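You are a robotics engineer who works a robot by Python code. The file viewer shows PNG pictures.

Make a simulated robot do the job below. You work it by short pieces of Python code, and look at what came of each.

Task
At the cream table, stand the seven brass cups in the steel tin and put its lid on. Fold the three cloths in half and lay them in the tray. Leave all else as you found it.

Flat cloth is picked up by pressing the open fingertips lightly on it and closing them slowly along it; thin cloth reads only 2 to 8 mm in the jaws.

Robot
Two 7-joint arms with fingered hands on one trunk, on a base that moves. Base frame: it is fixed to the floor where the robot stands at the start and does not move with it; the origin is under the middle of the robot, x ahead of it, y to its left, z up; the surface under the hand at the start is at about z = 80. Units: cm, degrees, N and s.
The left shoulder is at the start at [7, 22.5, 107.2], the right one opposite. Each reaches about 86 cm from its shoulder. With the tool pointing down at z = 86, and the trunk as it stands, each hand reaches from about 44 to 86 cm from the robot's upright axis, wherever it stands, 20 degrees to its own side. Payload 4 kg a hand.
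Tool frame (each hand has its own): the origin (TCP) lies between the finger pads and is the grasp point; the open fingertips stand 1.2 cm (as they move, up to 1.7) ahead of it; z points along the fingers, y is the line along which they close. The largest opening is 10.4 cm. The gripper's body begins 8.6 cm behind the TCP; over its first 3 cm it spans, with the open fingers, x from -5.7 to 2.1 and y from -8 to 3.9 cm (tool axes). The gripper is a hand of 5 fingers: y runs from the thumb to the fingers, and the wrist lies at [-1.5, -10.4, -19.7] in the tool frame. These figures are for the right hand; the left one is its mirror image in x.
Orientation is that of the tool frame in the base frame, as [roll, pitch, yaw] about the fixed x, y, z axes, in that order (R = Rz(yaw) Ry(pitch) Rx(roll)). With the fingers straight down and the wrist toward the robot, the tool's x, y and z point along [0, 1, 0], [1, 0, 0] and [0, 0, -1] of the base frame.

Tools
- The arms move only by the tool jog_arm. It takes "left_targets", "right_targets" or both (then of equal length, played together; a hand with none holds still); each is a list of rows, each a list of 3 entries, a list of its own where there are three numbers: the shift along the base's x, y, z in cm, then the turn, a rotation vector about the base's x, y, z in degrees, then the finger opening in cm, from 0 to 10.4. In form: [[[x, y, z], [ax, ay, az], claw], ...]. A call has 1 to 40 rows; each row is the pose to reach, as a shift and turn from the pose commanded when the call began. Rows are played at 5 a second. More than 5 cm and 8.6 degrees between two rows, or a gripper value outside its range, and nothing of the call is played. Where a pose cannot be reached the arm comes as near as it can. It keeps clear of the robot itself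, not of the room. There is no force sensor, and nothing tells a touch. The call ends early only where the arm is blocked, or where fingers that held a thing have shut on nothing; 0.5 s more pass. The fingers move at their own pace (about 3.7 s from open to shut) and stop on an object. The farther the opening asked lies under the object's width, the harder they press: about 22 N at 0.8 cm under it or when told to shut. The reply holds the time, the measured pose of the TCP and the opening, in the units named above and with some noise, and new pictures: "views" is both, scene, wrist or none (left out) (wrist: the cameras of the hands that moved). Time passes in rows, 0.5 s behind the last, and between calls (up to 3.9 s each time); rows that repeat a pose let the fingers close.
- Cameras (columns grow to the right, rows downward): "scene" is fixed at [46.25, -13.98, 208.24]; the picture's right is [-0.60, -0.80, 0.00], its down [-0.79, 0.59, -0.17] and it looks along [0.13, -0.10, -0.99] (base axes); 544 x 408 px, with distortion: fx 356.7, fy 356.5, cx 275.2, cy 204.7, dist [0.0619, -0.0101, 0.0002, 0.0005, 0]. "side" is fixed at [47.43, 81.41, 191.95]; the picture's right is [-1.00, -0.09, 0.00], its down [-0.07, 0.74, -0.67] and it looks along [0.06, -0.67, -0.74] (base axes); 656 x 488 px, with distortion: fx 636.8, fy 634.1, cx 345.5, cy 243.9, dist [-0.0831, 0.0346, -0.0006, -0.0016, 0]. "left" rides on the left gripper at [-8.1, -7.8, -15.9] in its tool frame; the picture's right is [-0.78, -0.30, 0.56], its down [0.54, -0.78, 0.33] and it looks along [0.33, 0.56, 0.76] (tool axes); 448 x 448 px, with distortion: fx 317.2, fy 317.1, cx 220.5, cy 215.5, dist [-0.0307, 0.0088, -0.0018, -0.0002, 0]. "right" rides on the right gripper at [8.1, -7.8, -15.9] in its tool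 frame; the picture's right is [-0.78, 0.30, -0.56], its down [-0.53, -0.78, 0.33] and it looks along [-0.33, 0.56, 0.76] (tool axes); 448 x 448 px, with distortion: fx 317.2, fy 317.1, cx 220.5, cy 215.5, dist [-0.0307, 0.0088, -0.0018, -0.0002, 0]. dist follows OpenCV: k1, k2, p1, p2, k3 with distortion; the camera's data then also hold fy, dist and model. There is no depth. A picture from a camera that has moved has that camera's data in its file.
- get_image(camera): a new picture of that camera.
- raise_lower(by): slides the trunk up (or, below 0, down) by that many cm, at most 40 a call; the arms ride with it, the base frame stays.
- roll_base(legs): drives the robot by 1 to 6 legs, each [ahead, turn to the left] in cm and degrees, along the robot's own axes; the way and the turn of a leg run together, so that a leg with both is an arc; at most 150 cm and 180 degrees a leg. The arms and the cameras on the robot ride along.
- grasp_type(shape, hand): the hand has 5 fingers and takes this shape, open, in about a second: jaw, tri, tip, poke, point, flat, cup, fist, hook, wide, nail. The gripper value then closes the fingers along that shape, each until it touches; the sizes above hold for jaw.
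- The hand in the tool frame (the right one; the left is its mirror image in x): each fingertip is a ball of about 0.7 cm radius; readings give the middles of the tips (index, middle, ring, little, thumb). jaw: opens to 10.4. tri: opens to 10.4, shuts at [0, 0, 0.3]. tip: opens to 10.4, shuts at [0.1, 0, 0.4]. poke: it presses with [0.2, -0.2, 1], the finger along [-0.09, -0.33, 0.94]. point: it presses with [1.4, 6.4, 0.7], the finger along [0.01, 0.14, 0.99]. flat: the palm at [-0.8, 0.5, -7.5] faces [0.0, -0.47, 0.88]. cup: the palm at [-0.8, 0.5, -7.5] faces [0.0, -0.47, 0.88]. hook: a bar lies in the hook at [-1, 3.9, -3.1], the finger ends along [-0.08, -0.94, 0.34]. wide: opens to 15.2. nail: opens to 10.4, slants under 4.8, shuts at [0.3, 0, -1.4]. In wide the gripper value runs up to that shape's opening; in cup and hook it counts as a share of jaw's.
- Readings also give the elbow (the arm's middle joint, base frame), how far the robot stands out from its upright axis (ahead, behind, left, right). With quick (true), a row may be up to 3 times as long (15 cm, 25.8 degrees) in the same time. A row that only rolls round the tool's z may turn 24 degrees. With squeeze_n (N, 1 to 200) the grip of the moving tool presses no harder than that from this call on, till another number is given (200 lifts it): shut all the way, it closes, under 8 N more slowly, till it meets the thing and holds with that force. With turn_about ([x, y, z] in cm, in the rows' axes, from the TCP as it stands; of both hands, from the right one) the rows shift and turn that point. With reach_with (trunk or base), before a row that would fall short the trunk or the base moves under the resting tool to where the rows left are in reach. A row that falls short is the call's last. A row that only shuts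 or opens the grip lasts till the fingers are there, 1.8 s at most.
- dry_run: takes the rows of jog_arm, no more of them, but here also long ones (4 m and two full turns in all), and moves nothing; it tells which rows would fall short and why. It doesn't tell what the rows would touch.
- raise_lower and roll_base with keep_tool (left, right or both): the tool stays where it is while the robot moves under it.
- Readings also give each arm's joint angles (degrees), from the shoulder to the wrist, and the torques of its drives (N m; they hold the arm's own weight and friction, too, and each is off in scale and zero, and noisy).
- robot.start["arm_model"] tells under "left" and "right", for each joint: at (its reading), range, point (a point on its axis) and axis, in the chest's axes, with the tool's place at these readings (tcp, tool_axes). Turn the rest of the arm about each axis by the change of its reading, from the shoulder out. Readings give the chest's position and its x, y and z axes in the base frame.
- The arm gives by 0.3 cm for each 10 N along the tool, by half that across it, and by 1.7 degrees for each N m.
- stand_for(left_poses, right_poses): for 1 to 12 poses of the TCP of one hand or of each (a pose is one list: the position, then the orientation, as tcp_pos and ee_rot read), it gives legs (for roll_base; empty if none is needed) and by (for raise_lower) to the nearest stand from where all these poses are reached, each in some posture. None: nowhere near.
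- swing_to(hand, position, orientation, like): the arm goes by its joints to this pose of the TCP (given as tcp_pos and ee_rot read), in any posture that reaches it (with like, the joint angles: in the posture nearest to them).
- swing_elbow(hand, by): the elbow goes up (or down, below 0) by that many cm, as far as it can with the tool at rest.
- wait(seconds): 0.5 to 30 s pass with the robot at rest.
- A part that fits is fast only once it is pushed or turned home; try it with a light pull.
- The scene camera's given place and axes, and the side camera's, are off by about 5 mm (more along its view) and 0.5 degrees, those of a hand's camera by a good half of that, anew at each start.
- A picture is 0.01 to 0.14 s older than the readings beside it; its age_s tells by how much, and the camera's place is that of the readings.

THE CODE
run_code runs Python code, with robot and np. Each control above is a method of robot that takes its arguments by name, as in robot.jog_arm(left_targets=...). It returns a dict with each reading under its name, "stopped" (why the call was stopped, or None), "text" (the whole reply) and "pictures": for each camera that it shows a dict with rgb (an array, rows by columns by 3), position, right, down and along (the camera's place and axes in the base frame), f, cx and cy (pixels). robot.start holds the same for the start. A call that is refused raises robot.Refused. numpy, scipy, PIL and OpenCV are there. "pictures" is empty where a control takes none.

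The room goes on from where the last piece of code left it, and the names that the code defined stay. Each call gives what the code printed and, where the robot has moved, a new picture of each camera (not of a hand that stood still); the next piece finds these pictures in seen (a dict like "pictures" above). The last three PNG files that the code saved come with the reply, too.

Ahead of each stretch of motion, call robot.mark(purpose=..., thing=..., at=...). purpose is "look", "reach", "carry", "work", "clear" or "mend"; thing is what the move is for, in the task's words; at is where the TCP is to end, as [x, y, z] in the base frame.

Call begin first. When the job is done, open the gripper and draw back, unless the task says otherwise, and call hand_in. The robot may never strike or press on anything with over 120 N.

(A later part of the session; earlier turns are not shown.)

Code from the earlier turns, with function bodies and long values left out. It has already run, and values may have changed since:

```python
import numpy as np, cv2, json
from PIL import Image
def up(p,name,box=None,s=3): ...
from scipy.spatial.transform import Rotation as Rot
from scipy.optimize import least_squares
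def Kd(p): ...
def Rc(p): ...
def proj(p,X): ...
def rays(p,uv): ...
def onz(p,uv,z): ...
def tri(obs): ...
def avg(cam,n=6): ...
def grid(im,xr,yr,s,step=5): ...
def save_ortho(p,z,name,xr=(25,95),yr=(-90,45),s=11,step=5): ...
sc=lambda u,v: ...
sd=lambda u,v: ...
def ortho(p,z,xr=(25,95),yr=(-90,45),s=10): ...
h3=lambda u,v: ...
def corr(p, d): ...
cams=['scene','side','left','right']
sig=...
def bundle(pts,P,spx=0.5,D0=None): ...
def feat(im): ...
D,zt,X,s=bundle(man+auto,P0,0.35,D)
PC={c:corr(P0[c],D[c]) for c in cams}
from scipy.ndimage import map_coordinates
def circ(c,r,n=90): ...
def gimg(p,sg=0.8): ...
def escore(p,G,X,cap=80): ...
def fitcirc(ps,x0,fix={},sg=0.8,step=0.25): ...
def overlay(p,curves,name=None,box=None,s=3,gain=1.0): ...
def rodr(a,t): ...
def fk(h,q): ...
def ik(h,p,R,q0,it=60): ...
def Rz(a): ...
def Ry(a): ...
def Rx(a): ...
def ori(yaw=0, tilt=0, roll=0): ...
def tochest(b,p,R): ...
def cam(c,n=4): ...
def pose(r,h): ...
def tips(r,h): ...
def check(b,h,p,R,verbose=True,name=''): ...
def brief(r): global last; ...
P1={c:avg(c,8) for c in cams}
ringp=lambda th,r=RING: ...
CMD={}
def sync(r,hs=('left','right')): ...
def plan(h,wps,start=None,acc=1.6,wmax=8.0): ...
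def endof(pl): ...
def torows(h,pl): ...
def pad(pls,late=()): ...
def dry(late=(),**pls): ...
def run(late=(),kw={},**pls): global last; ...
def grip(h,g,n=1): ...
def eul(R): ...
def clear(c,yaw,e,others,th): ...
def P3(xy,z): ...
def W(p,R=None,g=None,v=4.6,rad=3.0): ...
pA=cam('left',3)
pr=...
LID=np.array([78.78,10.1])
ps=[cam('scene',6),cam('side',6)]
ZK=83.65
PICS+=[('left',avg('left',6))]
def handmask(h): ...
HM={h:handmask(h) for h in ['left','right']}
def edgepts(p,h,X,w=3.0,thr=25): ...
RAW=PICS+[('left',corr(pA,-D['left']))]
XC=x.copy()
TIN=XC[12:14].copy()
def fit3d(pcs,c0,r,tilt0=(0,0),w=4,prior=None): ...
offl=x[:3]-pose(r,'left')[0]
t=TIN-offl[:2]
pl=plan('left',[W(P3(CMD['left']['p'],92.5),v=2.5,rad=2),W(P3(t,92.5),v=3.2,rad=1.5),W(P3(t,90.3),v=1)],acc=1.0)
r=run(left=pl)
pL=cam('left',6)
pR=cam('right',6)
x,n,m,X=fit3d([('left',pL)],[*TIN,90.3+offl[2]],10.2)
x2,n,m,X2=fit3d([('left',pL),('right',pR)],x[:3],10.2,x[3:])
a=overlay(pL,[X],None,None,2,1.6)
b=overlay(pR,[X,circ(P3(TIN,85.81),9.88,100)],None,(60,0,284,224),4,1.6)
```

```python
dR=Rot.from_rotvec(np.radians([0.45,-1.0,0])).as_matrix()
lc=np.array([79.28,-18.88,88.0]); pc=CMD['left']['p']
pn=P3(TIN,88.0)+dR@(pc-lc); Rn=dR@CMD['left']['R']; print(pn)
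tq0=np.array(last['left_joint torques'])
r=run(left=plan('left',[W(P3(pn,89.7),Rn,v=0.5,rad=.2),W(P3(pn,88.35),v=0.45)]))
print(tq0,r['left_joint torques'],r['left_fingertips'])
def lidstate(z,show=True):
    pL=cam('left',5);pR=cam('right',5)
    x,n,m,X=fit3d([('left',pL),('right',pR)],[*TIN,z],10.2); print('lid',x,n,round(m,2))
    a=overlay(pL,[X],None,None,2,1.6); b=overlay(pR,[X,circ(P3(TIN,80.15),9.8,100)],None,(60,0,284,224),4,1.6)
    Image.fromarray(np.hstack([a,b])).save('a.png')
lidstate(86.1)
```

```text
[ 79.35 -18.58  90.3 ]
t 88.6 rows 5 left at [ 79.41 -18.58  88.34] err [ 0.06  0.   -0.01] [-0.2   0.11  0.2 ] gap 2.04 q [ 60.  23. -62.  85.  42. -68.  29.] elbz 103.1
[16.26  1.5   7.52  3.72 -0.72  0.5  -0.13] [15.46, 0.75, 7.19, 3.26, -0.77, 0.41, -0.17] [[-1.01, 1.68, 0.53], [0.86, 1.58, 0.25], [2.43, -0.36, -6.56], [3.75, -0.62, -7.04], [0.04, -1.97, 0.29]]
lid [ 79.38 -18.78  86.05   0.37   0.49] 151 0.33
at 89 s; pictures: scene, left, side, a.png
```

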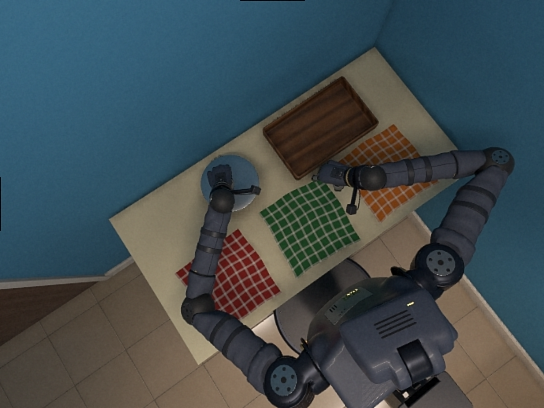

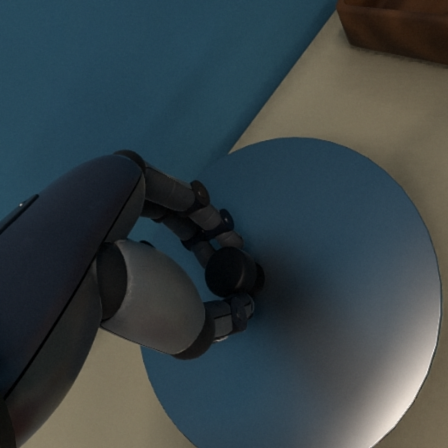

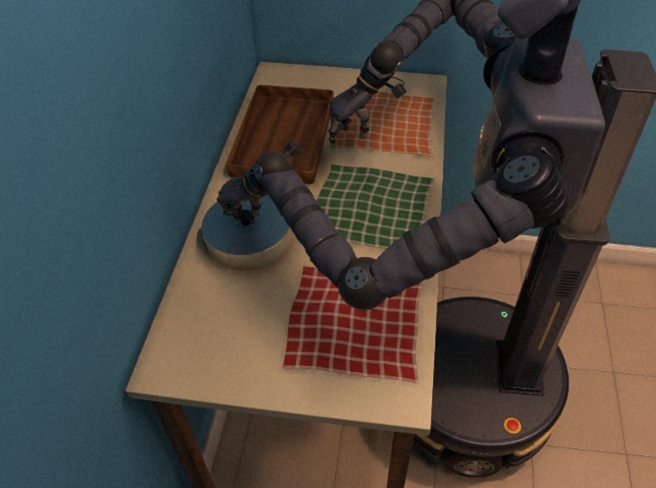

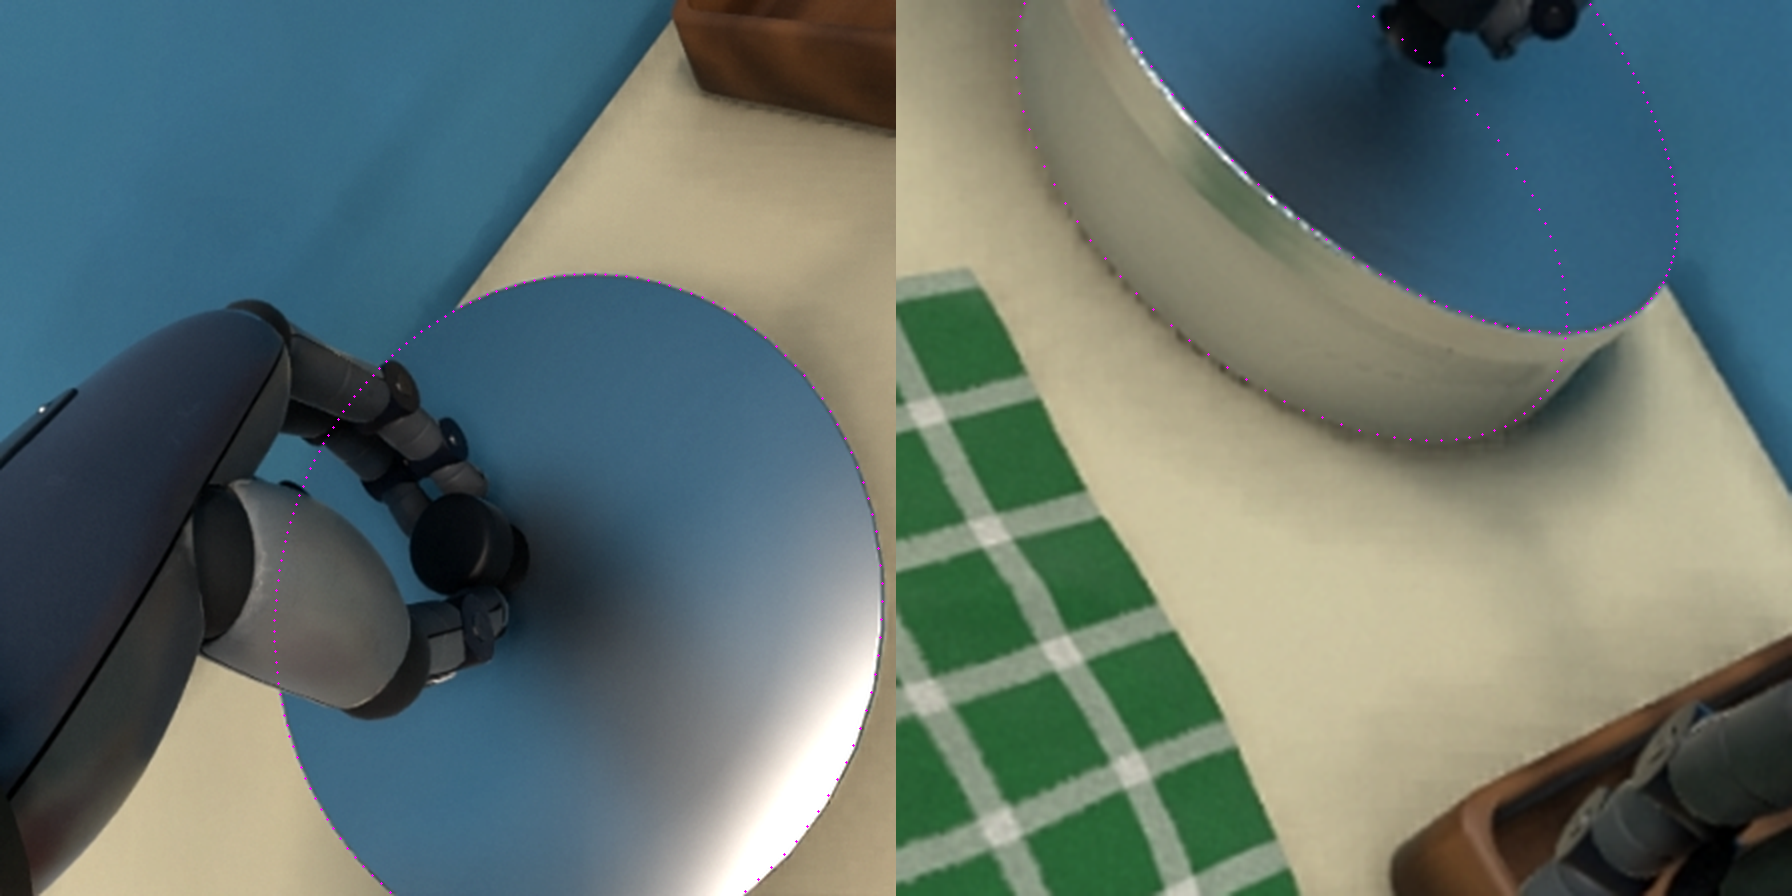

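```python
def force(h,r,tq_ref):
    q=r[h+'_joint angles']; t,R,Ps,As=fk(h,q)
    J=np.cross(As,(t-Ps)/100); dt=np.array(r[h+'_joint torques'])-tq_ref
    F=np.linalg.lstsq(J,dt,rcond=None)[0]
    return np.array(r['chest axes']).T@F   # force the hand exerts
tq1=np.array(last['left_joint torques'])
robot.mark(purpose='work',thing='lid',at=[pn[0],pn[1],87.0])
r=run(left=plan('left',[W(P3(pn,87.0),v=0.4)]))
print('F',force('left',r,tq1),r['left_fingertips'])
lidstate(86.0)
```

```text
t 89.6 rows 4 left at [ 79.41 -18.64  88.17] err [ 0.06 -0.06  1.17] [-0.5  -0.52  0.19] gap 2.18 q [ 59.  23. -62.  84.  41. -67.  29.] elbz 102.8
F [ -1.58  -0.86 -15.04] [[-0.93, 1.66, 0.43], [0.91, 1.44, 0.32], [2.43, -0.36, -6.56], [3.75, -0.62, -7.04], [0.04, -1.97, 0.29]]
lid [ 79.37 -18.8   86.05   0.27   0.37] 148 0.18
at 90 s; pictures: scene, side, a.png
```

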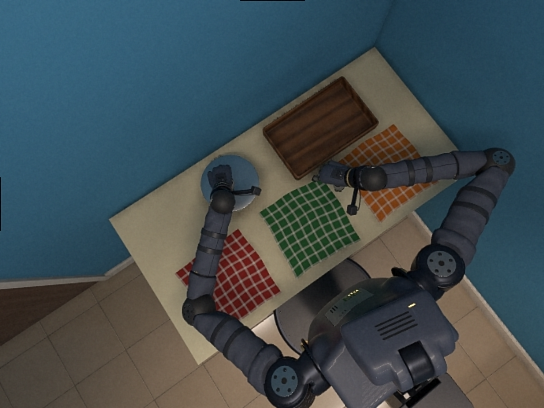

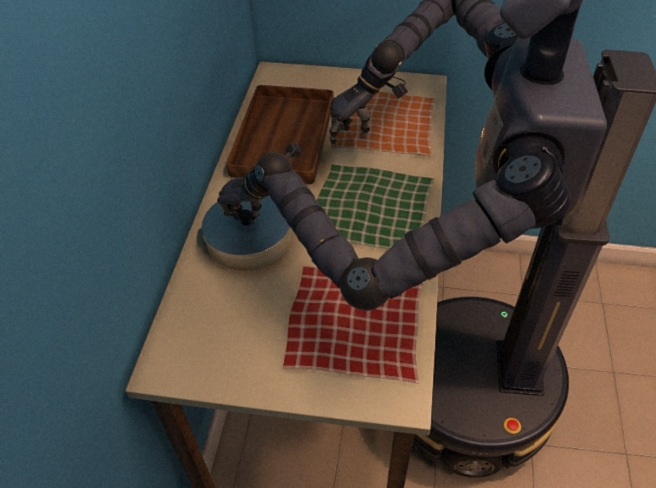

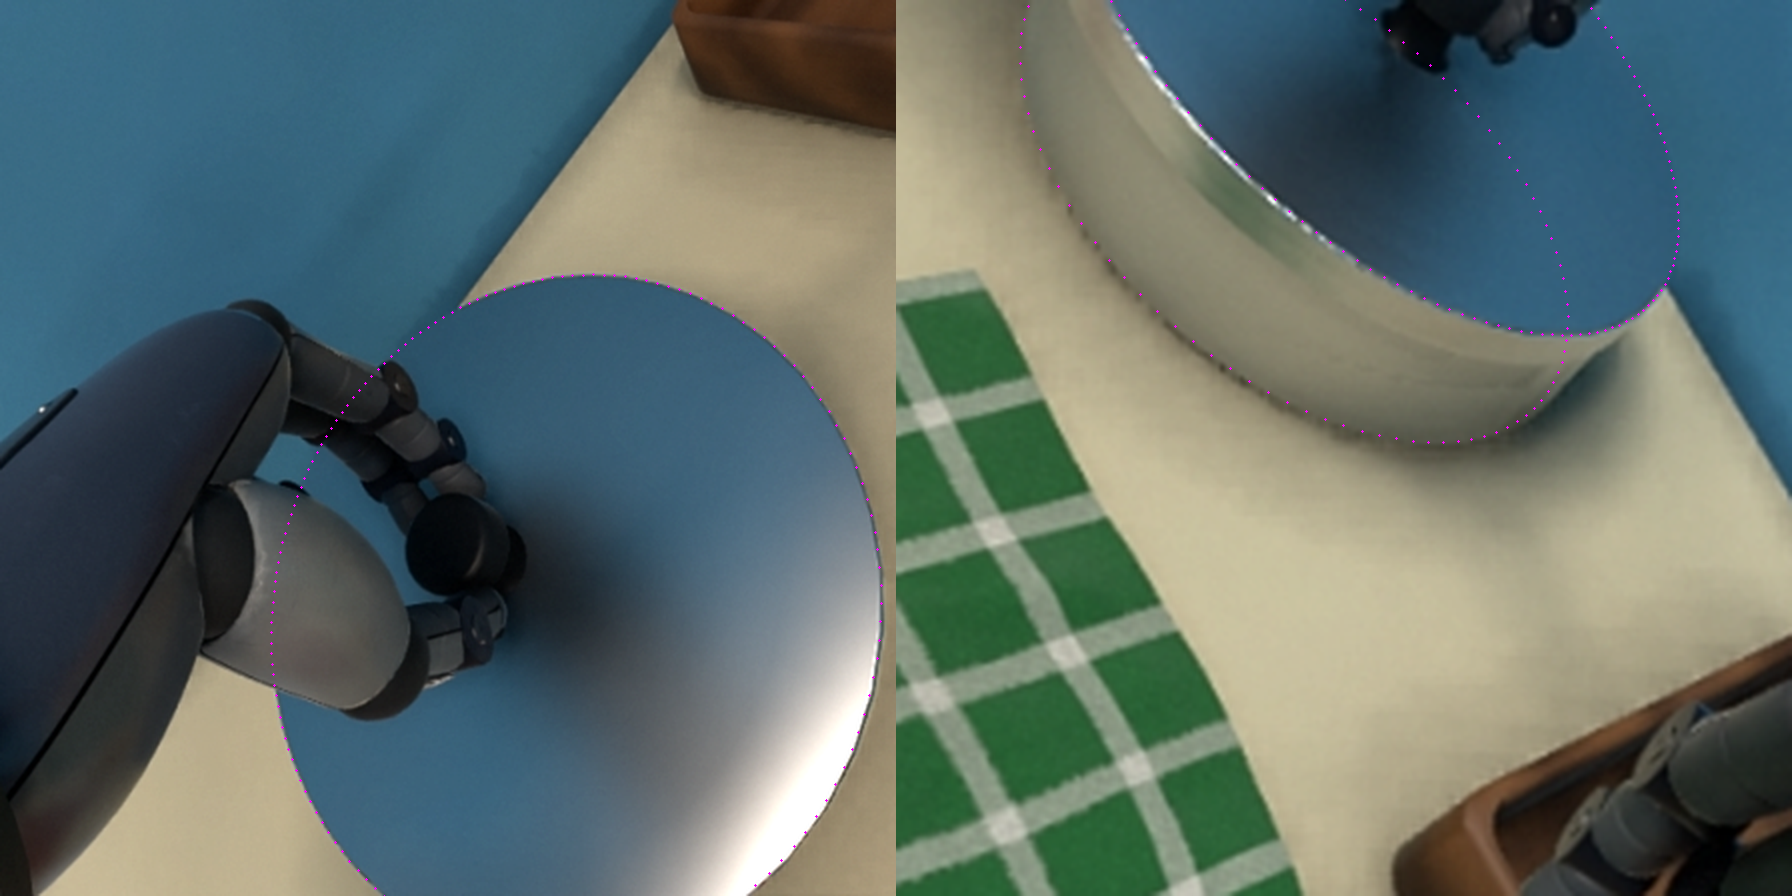

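```python
g=robot.get_image(camera='side'); print([k for k in g.keys()]); print(g['text'][:1500])
```

```text
['stopped', 'text', 'taken', 'pictures']
taken
at 90 s; pictures: none, as the robot has not moved
```

```python
r=run(left=plan('left',[W(P3(pn,86.1),v=0.4)]))
print('F',force('left',r,tq1),r['left_fingertips'])
pL=cam('left',4);pR=cam('right',4)
x,n,m,X=fit3d([('left',pL),('right',pR)],[*TIN,86.0],10.2); print('lid',x,n,round(m,2))
zc=r['left_tcp_pos'][2]
r=run(left=plan('left',[W(P3(pn,zc+0.6),v=0.8)]))
print('F',force('left',r,tq1),r['left_fingertips'])
lidstate(86.5)
```

```text
t 90.6 rows 3 left at [ 79.34 -18.66  87.21] err [-0.01 -0.08  1.11] [-0.46 -0.21  0.19] gap 1.92 q [ 58.  23. -62.  84.  41. -66.  29.] elbz 102.5
F [ -0.24  -0.77 -15.4 ] [[-0.89, 1.38, 0.31], [0.93, 1.11, 0.25], [2.43, -0.36, -6.56], [3.75, -0.62, -7.04], [-0.03, -1.54, 0.08]]
lid [ 79.48 -18.94  86.03   0.33   0.48] 146 0.18
t 91.7 rows 3 left at [ 79.36 -18.61  87.76] err [ 0.01 -0.03 -0.05] [-0.16  0.2   0.2 ] gap 1.91 q [ 59.  23. -62.  84.  42. -67.  29.] elbz 102.7
F [-0.34  0.54  2.08] [[-0.93, 1.47, 0.3], [0.91, 1.19, 0.22], [2.43, -0.36, -6.56], [3.75, -0.62, -7.04], [0.17, -1.45, 0.24]]
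lid [ 79.54 -18.88  86.56   0.52   0.33] 141 0.18
at 92 s; pictures: scene, left, side, a.png
```

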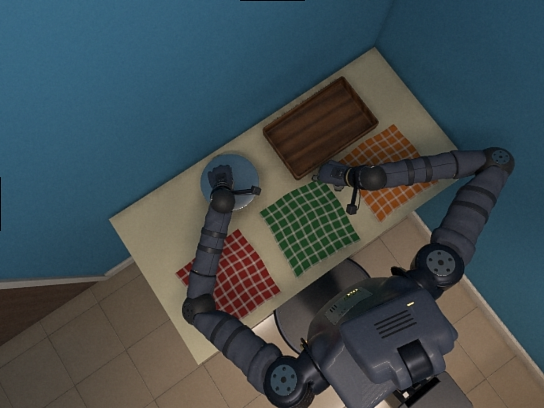

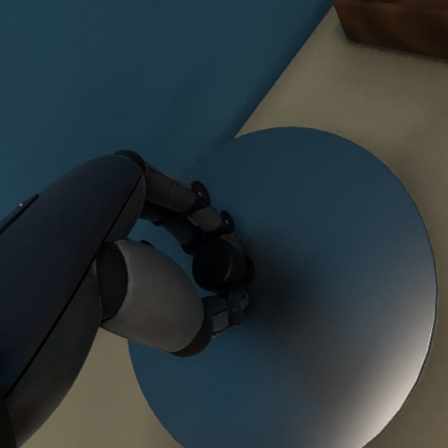

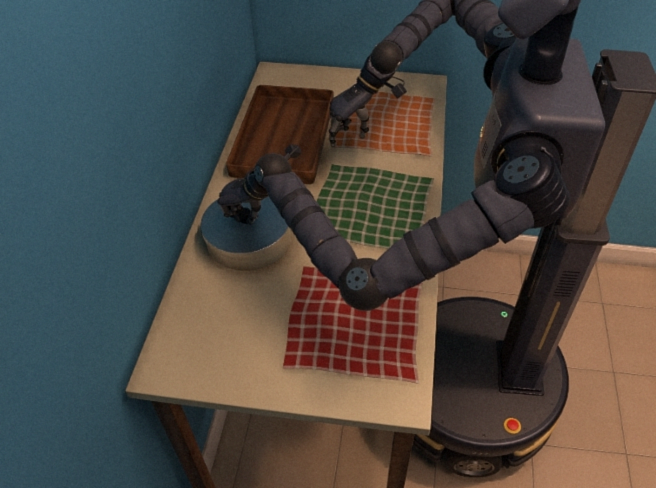

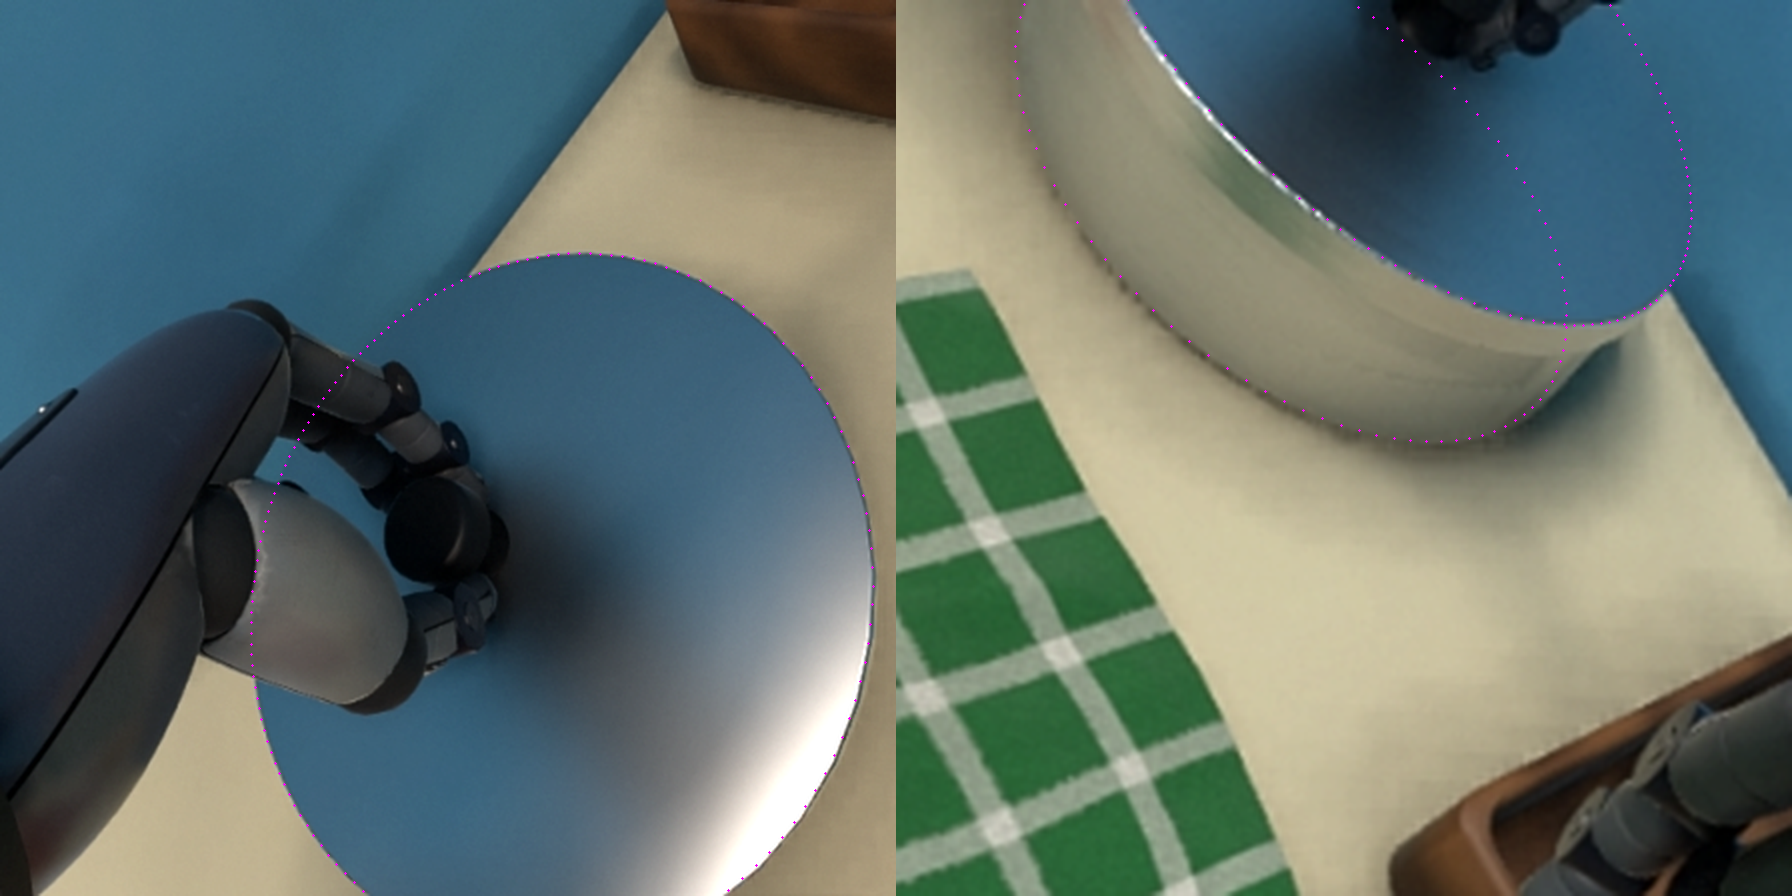

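```python
pn2=pn[:2]+np.array([-0.15,0.06])
r=run(left=plan('left',[W(P3(pn2,87.2),v=0.5,rad=.1),W(P3(pn2,84.7),v=0.6)]))
print('F',force('left',r,tq1),r['left_fingertips'])
lidstate(86.0)
```

```text
t 93.4 rows 6 left at [ 79.35 -18.88  87.2 ] err [ 0.15 -0.36  2.5 ] [-1.11 -0.9   0.08] gap 2.15 q [ 58.  23. -63.  84.  41. -65.  30.] elbz 102.5
F [ -2.62   1.05 -31.83] [[-0.92, 1.53, 0.4], [0.89, 1.33, 0.25], [2.43, -0.36, -6.56], [3.75, -0.62, -7.04], [-0.01, -1.53, 0.13]]
lid [ 79.54 -19.16  86.04   0.3    0.48] 142 0.19
at 94 s; pictures: scene, right, left, side, a.png
```

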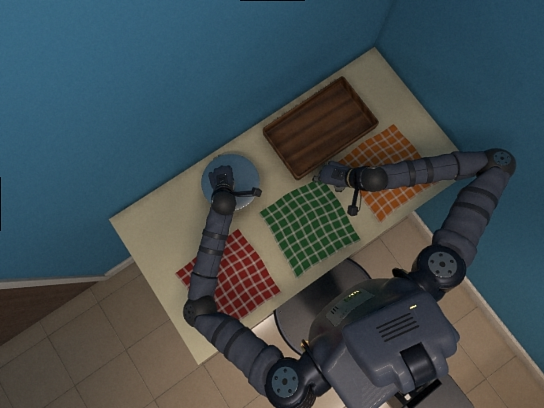

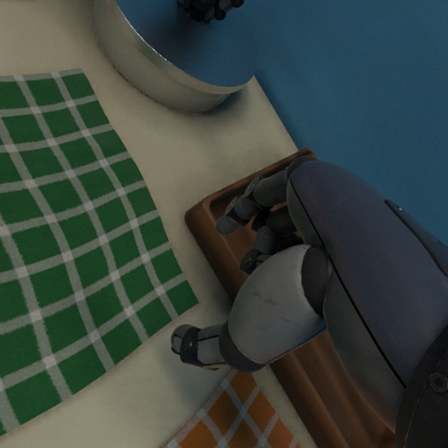

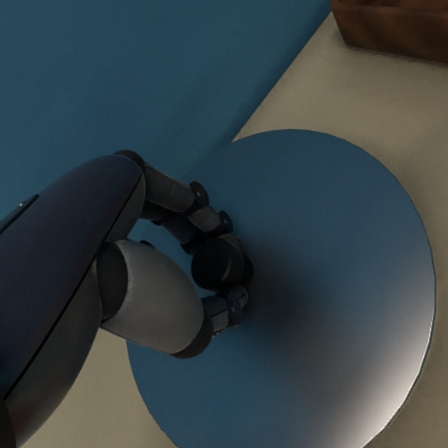

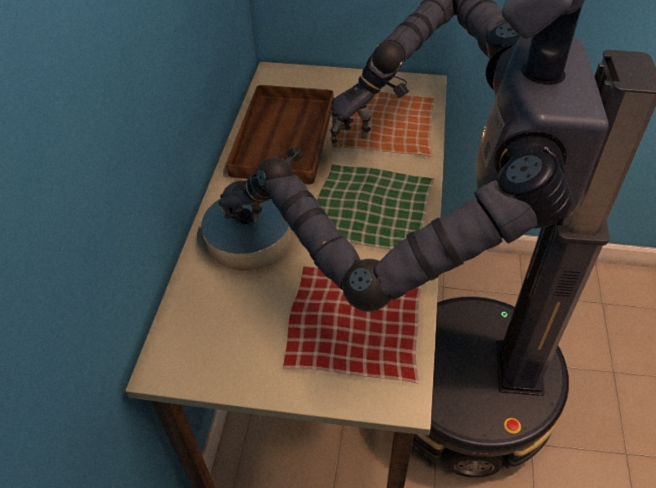

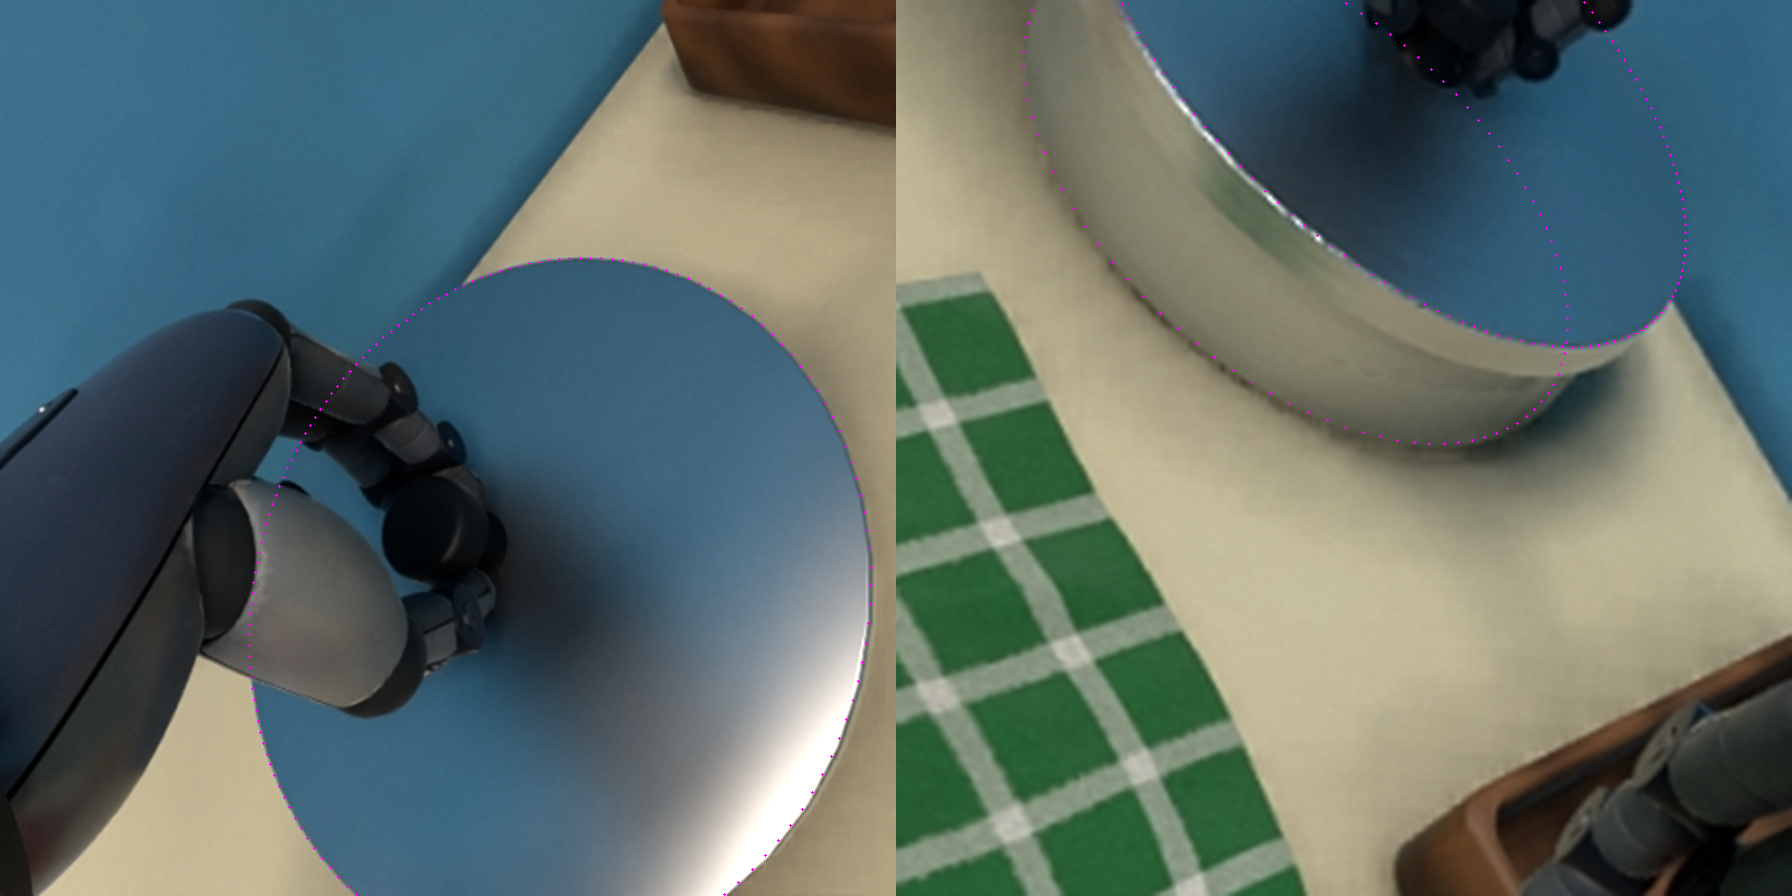

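```python
robot.mark(purpose='clear',thing='lid',at=[pn2[0],pn2[1],87.2])
r=run(left=plan('left',[W(P3(pn2,87.22),v=1.0)]))
print('F',force('left',r,tq1))
r=run(left=grip('left',4.8))
lidstate(86.0)
ps=[cam('scene',8),cam('side',8)]
save_ortho(ps[0],80.4,'b.png',(30,95),(-90,25),13)
```

```text
t 95.5 rows 3 left at [ 79.2  -18.48  87.27] err [-0.    0.04  0.05] [-0.34  0.06  0.19] gap 1.79 q [ 59.  23. -62.  85.  41. -66.  30.] elbz 102.6
F [-2.51  2.07  0.93]
t 97.3 rows 1 left at [ 79.21 -18.52  87.34] err [0.01 0.   0.12] [-0.16  0.2   0.2 ] gap 4.91 q [ 59.  23. -63.  85.  42. -67.  30.] elbz 102.7
lid [ 79.2  -18.7   86.06   0.31   0.39] 151 0.19
at 97 s; pictures: scene, right, left, side, a.png, b.png
```

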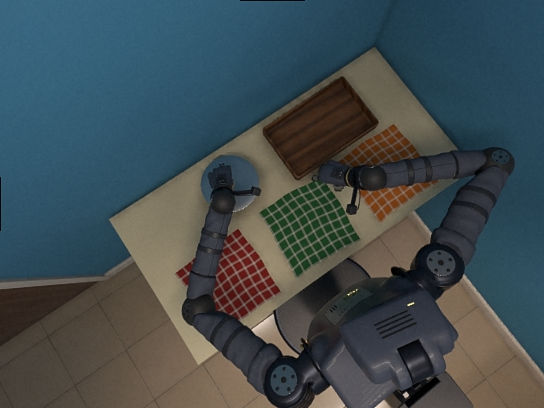

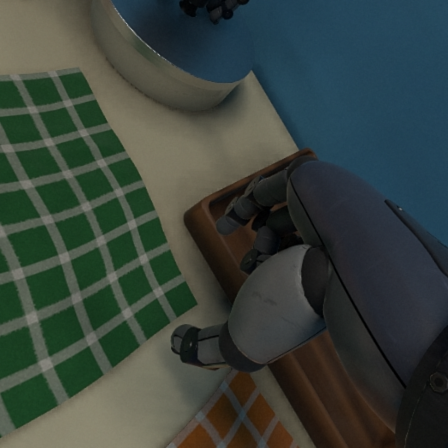

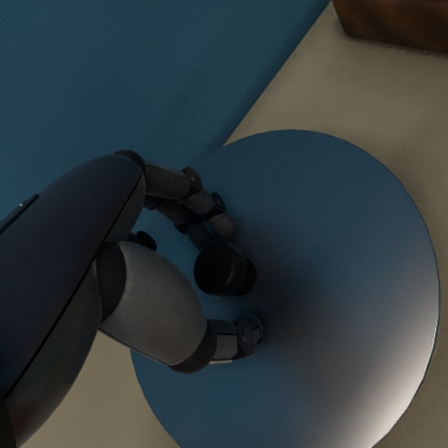

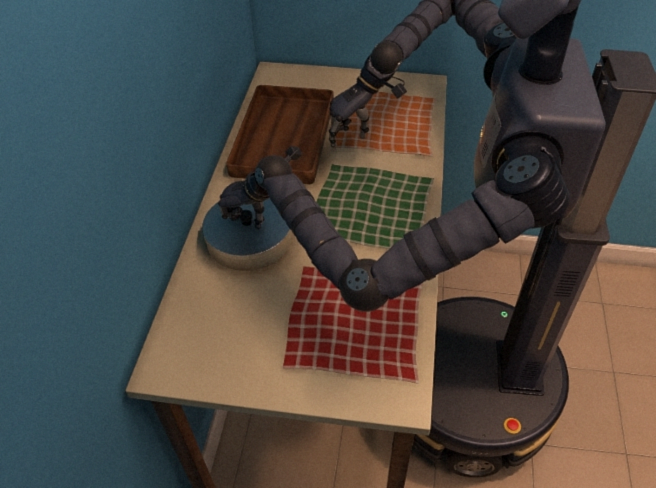

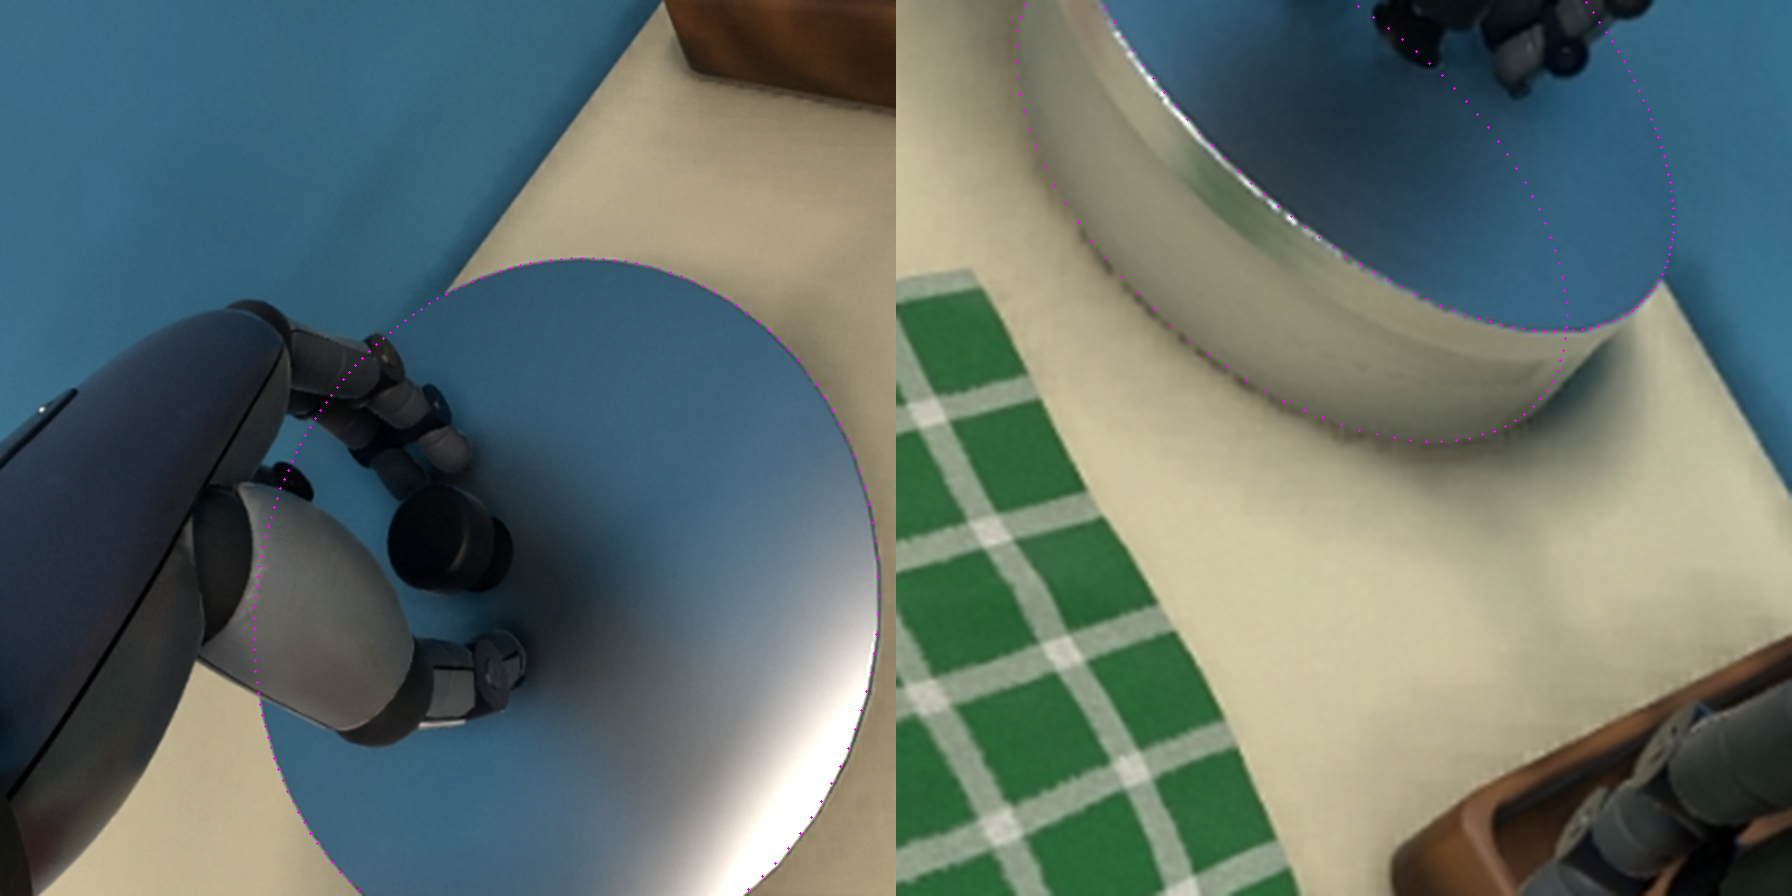

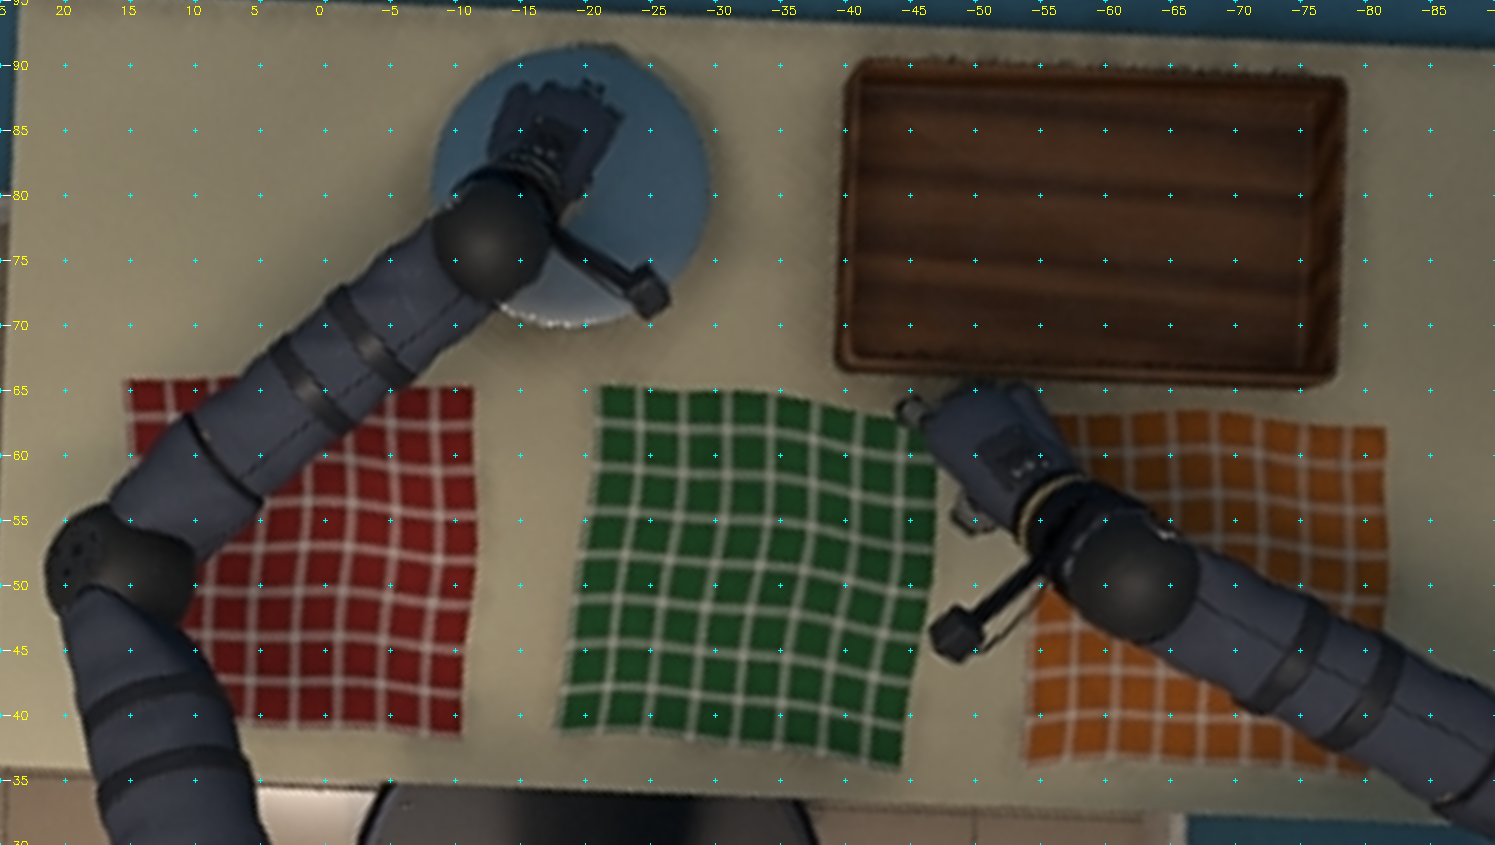

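```python
PC1={c:corr(P1[c],D[c]) for c in cams}
r4=lambda u,v:((u+.5)/4-.5,80+(v+.5)/4-.5)
for n,a,b,c_ in [('rim NL',(834,592),(815,524),(30,535)),('rim FL',(698,404),(474,492),(385,146)),('rim FR',(1010,187),(598,184),(1016,603)),('rim NR',(1151,368),(888,203),None),('floor FR',(1003,222),(606,222),(963,628))]:
    o=[(PC['scene'],sc(*a)),(PC['side'],sd(*b))]+([(PC1['right'],r4(*c_))] if c_ else [])
    print(n,tri(o))
print('floor FL (right cam, z=80.9)',onz(PC1['right'],r4(380,208),80.9))
print('skirting foot',onz(PC['scene'],[sc(1288,735),sc(1590,1150)],0),onz(PC['side'],[sd(1330,820),sd(1430,828)],0))
a=grid(ortho(PC1['right'],84.3,(60,95),(-82,-35),16),(60,95),(-82,-35),16); b=grid(ortho(PC1['right'],81,(60,95),(-82,-35),16),(60,95),(-82,-35),16)
Image.fromarray(np.hstack([a,b])).save('a.png')
save_ortho(PC1['scene'],80.4,'b.png',(32,70),(-86,-14),21,2)
save_ortho(PC1['side'],80.4,'c.png',(32,70),(-16,20),24,2)
for h in ['left','right']:
    p,R,Ps,As=fk(h,np.zeros(7)); print(h,np.round(Ps,2).tolist(),np.round(As,3).tolist(),p,np.round(R,3).tolist())
```

```text
rim NL (array([ 66.49, -39.45,  84.77]), [array([-0.2, -0.4]), array([-1. , -0.4]), array([-2.5,  2.5])])
rim FL (array([ 88.1 , -40.3 ,  84.88]), [array([-0.4, -0.8]), array([0.9, 0.2]), array([-0.7,  0.2])])
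rim FR (array([ 87.2 , -76.07,  84.6 ]), [array([-0. ,  0.3]), array([-0.8, -0.7]), array([-0.7,  0.8])])
rim NR (array([ 65.53, -75.38,  84.44]), [array([0.2, 0.3]), array([-0.4, -0.1])])
floor FR (array([ 86.17, -75.  ,  81.8 ]), [array([-0.2, -1. ]), array([ 0.9, -0. ]), array([-1.1, -0. ])])
floor FL (right cam, z=80.9) [[ 88.34 -41.22  80.9 ]]
skirting foot [[ 22.92 -96.57   0.  ]
 [-45.11 -91.16   0.  ]] [[ 23.81 -94.5    0.  ]
 [ 13.69 -94.31   0.  ]]
left [[6.98, 15.51, 0.01], [6.98, 22.51, 0.01], [6.98, 22.51, -9.89], [8.99, 22.51, -32.99], [6.99, 22.5, -42.91], [6.99, 22.5, -63.99], [6.99, 22.5, -69.49]] [[0.0, -1.0, 0.0], [1.0, 0.0, 0.0], [-0.0, 0.0, 1.0], [0.0, -1.0, 0.0], [-0.0, 0.0, 1.0], [0.0, -1.0, 0.0], [-0.0, 0.0, 1.0]] [  3.45  21.   -86.03] [[-0.0, 0.799, -0.602], [1.0, -0.0, -0.0], [-0.0, -0.602, -0.799]]
right [[6.98, -15.49, 0.01], [6.98, -22.49, 0.01], [6.98, -22.49, -9.89], [8.99, -22.49, -32.98], [6.99, -22.49, -42.9], [6.99, -22.49, -63.98], [6.99, -22.49, -69.48]] [[0.0, -1.0, 0.0], [-1.0, -0.0, -0.0], [0.0, -0.0, -1.0], [-0.0, -1.0, 0.0], [0.0, -0.0, -1.0], [-0.0, -1.0, 0.0], [0.0, -0.0, -1.0]] [  3.46 -21.   -86.02] [[0.0, 0.799, -0.602], [1.0, -0.0, -0.0], [-0.0, -0.602, -0.799]]
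at 97 s; pictures: a.png, b.png, c.png
```

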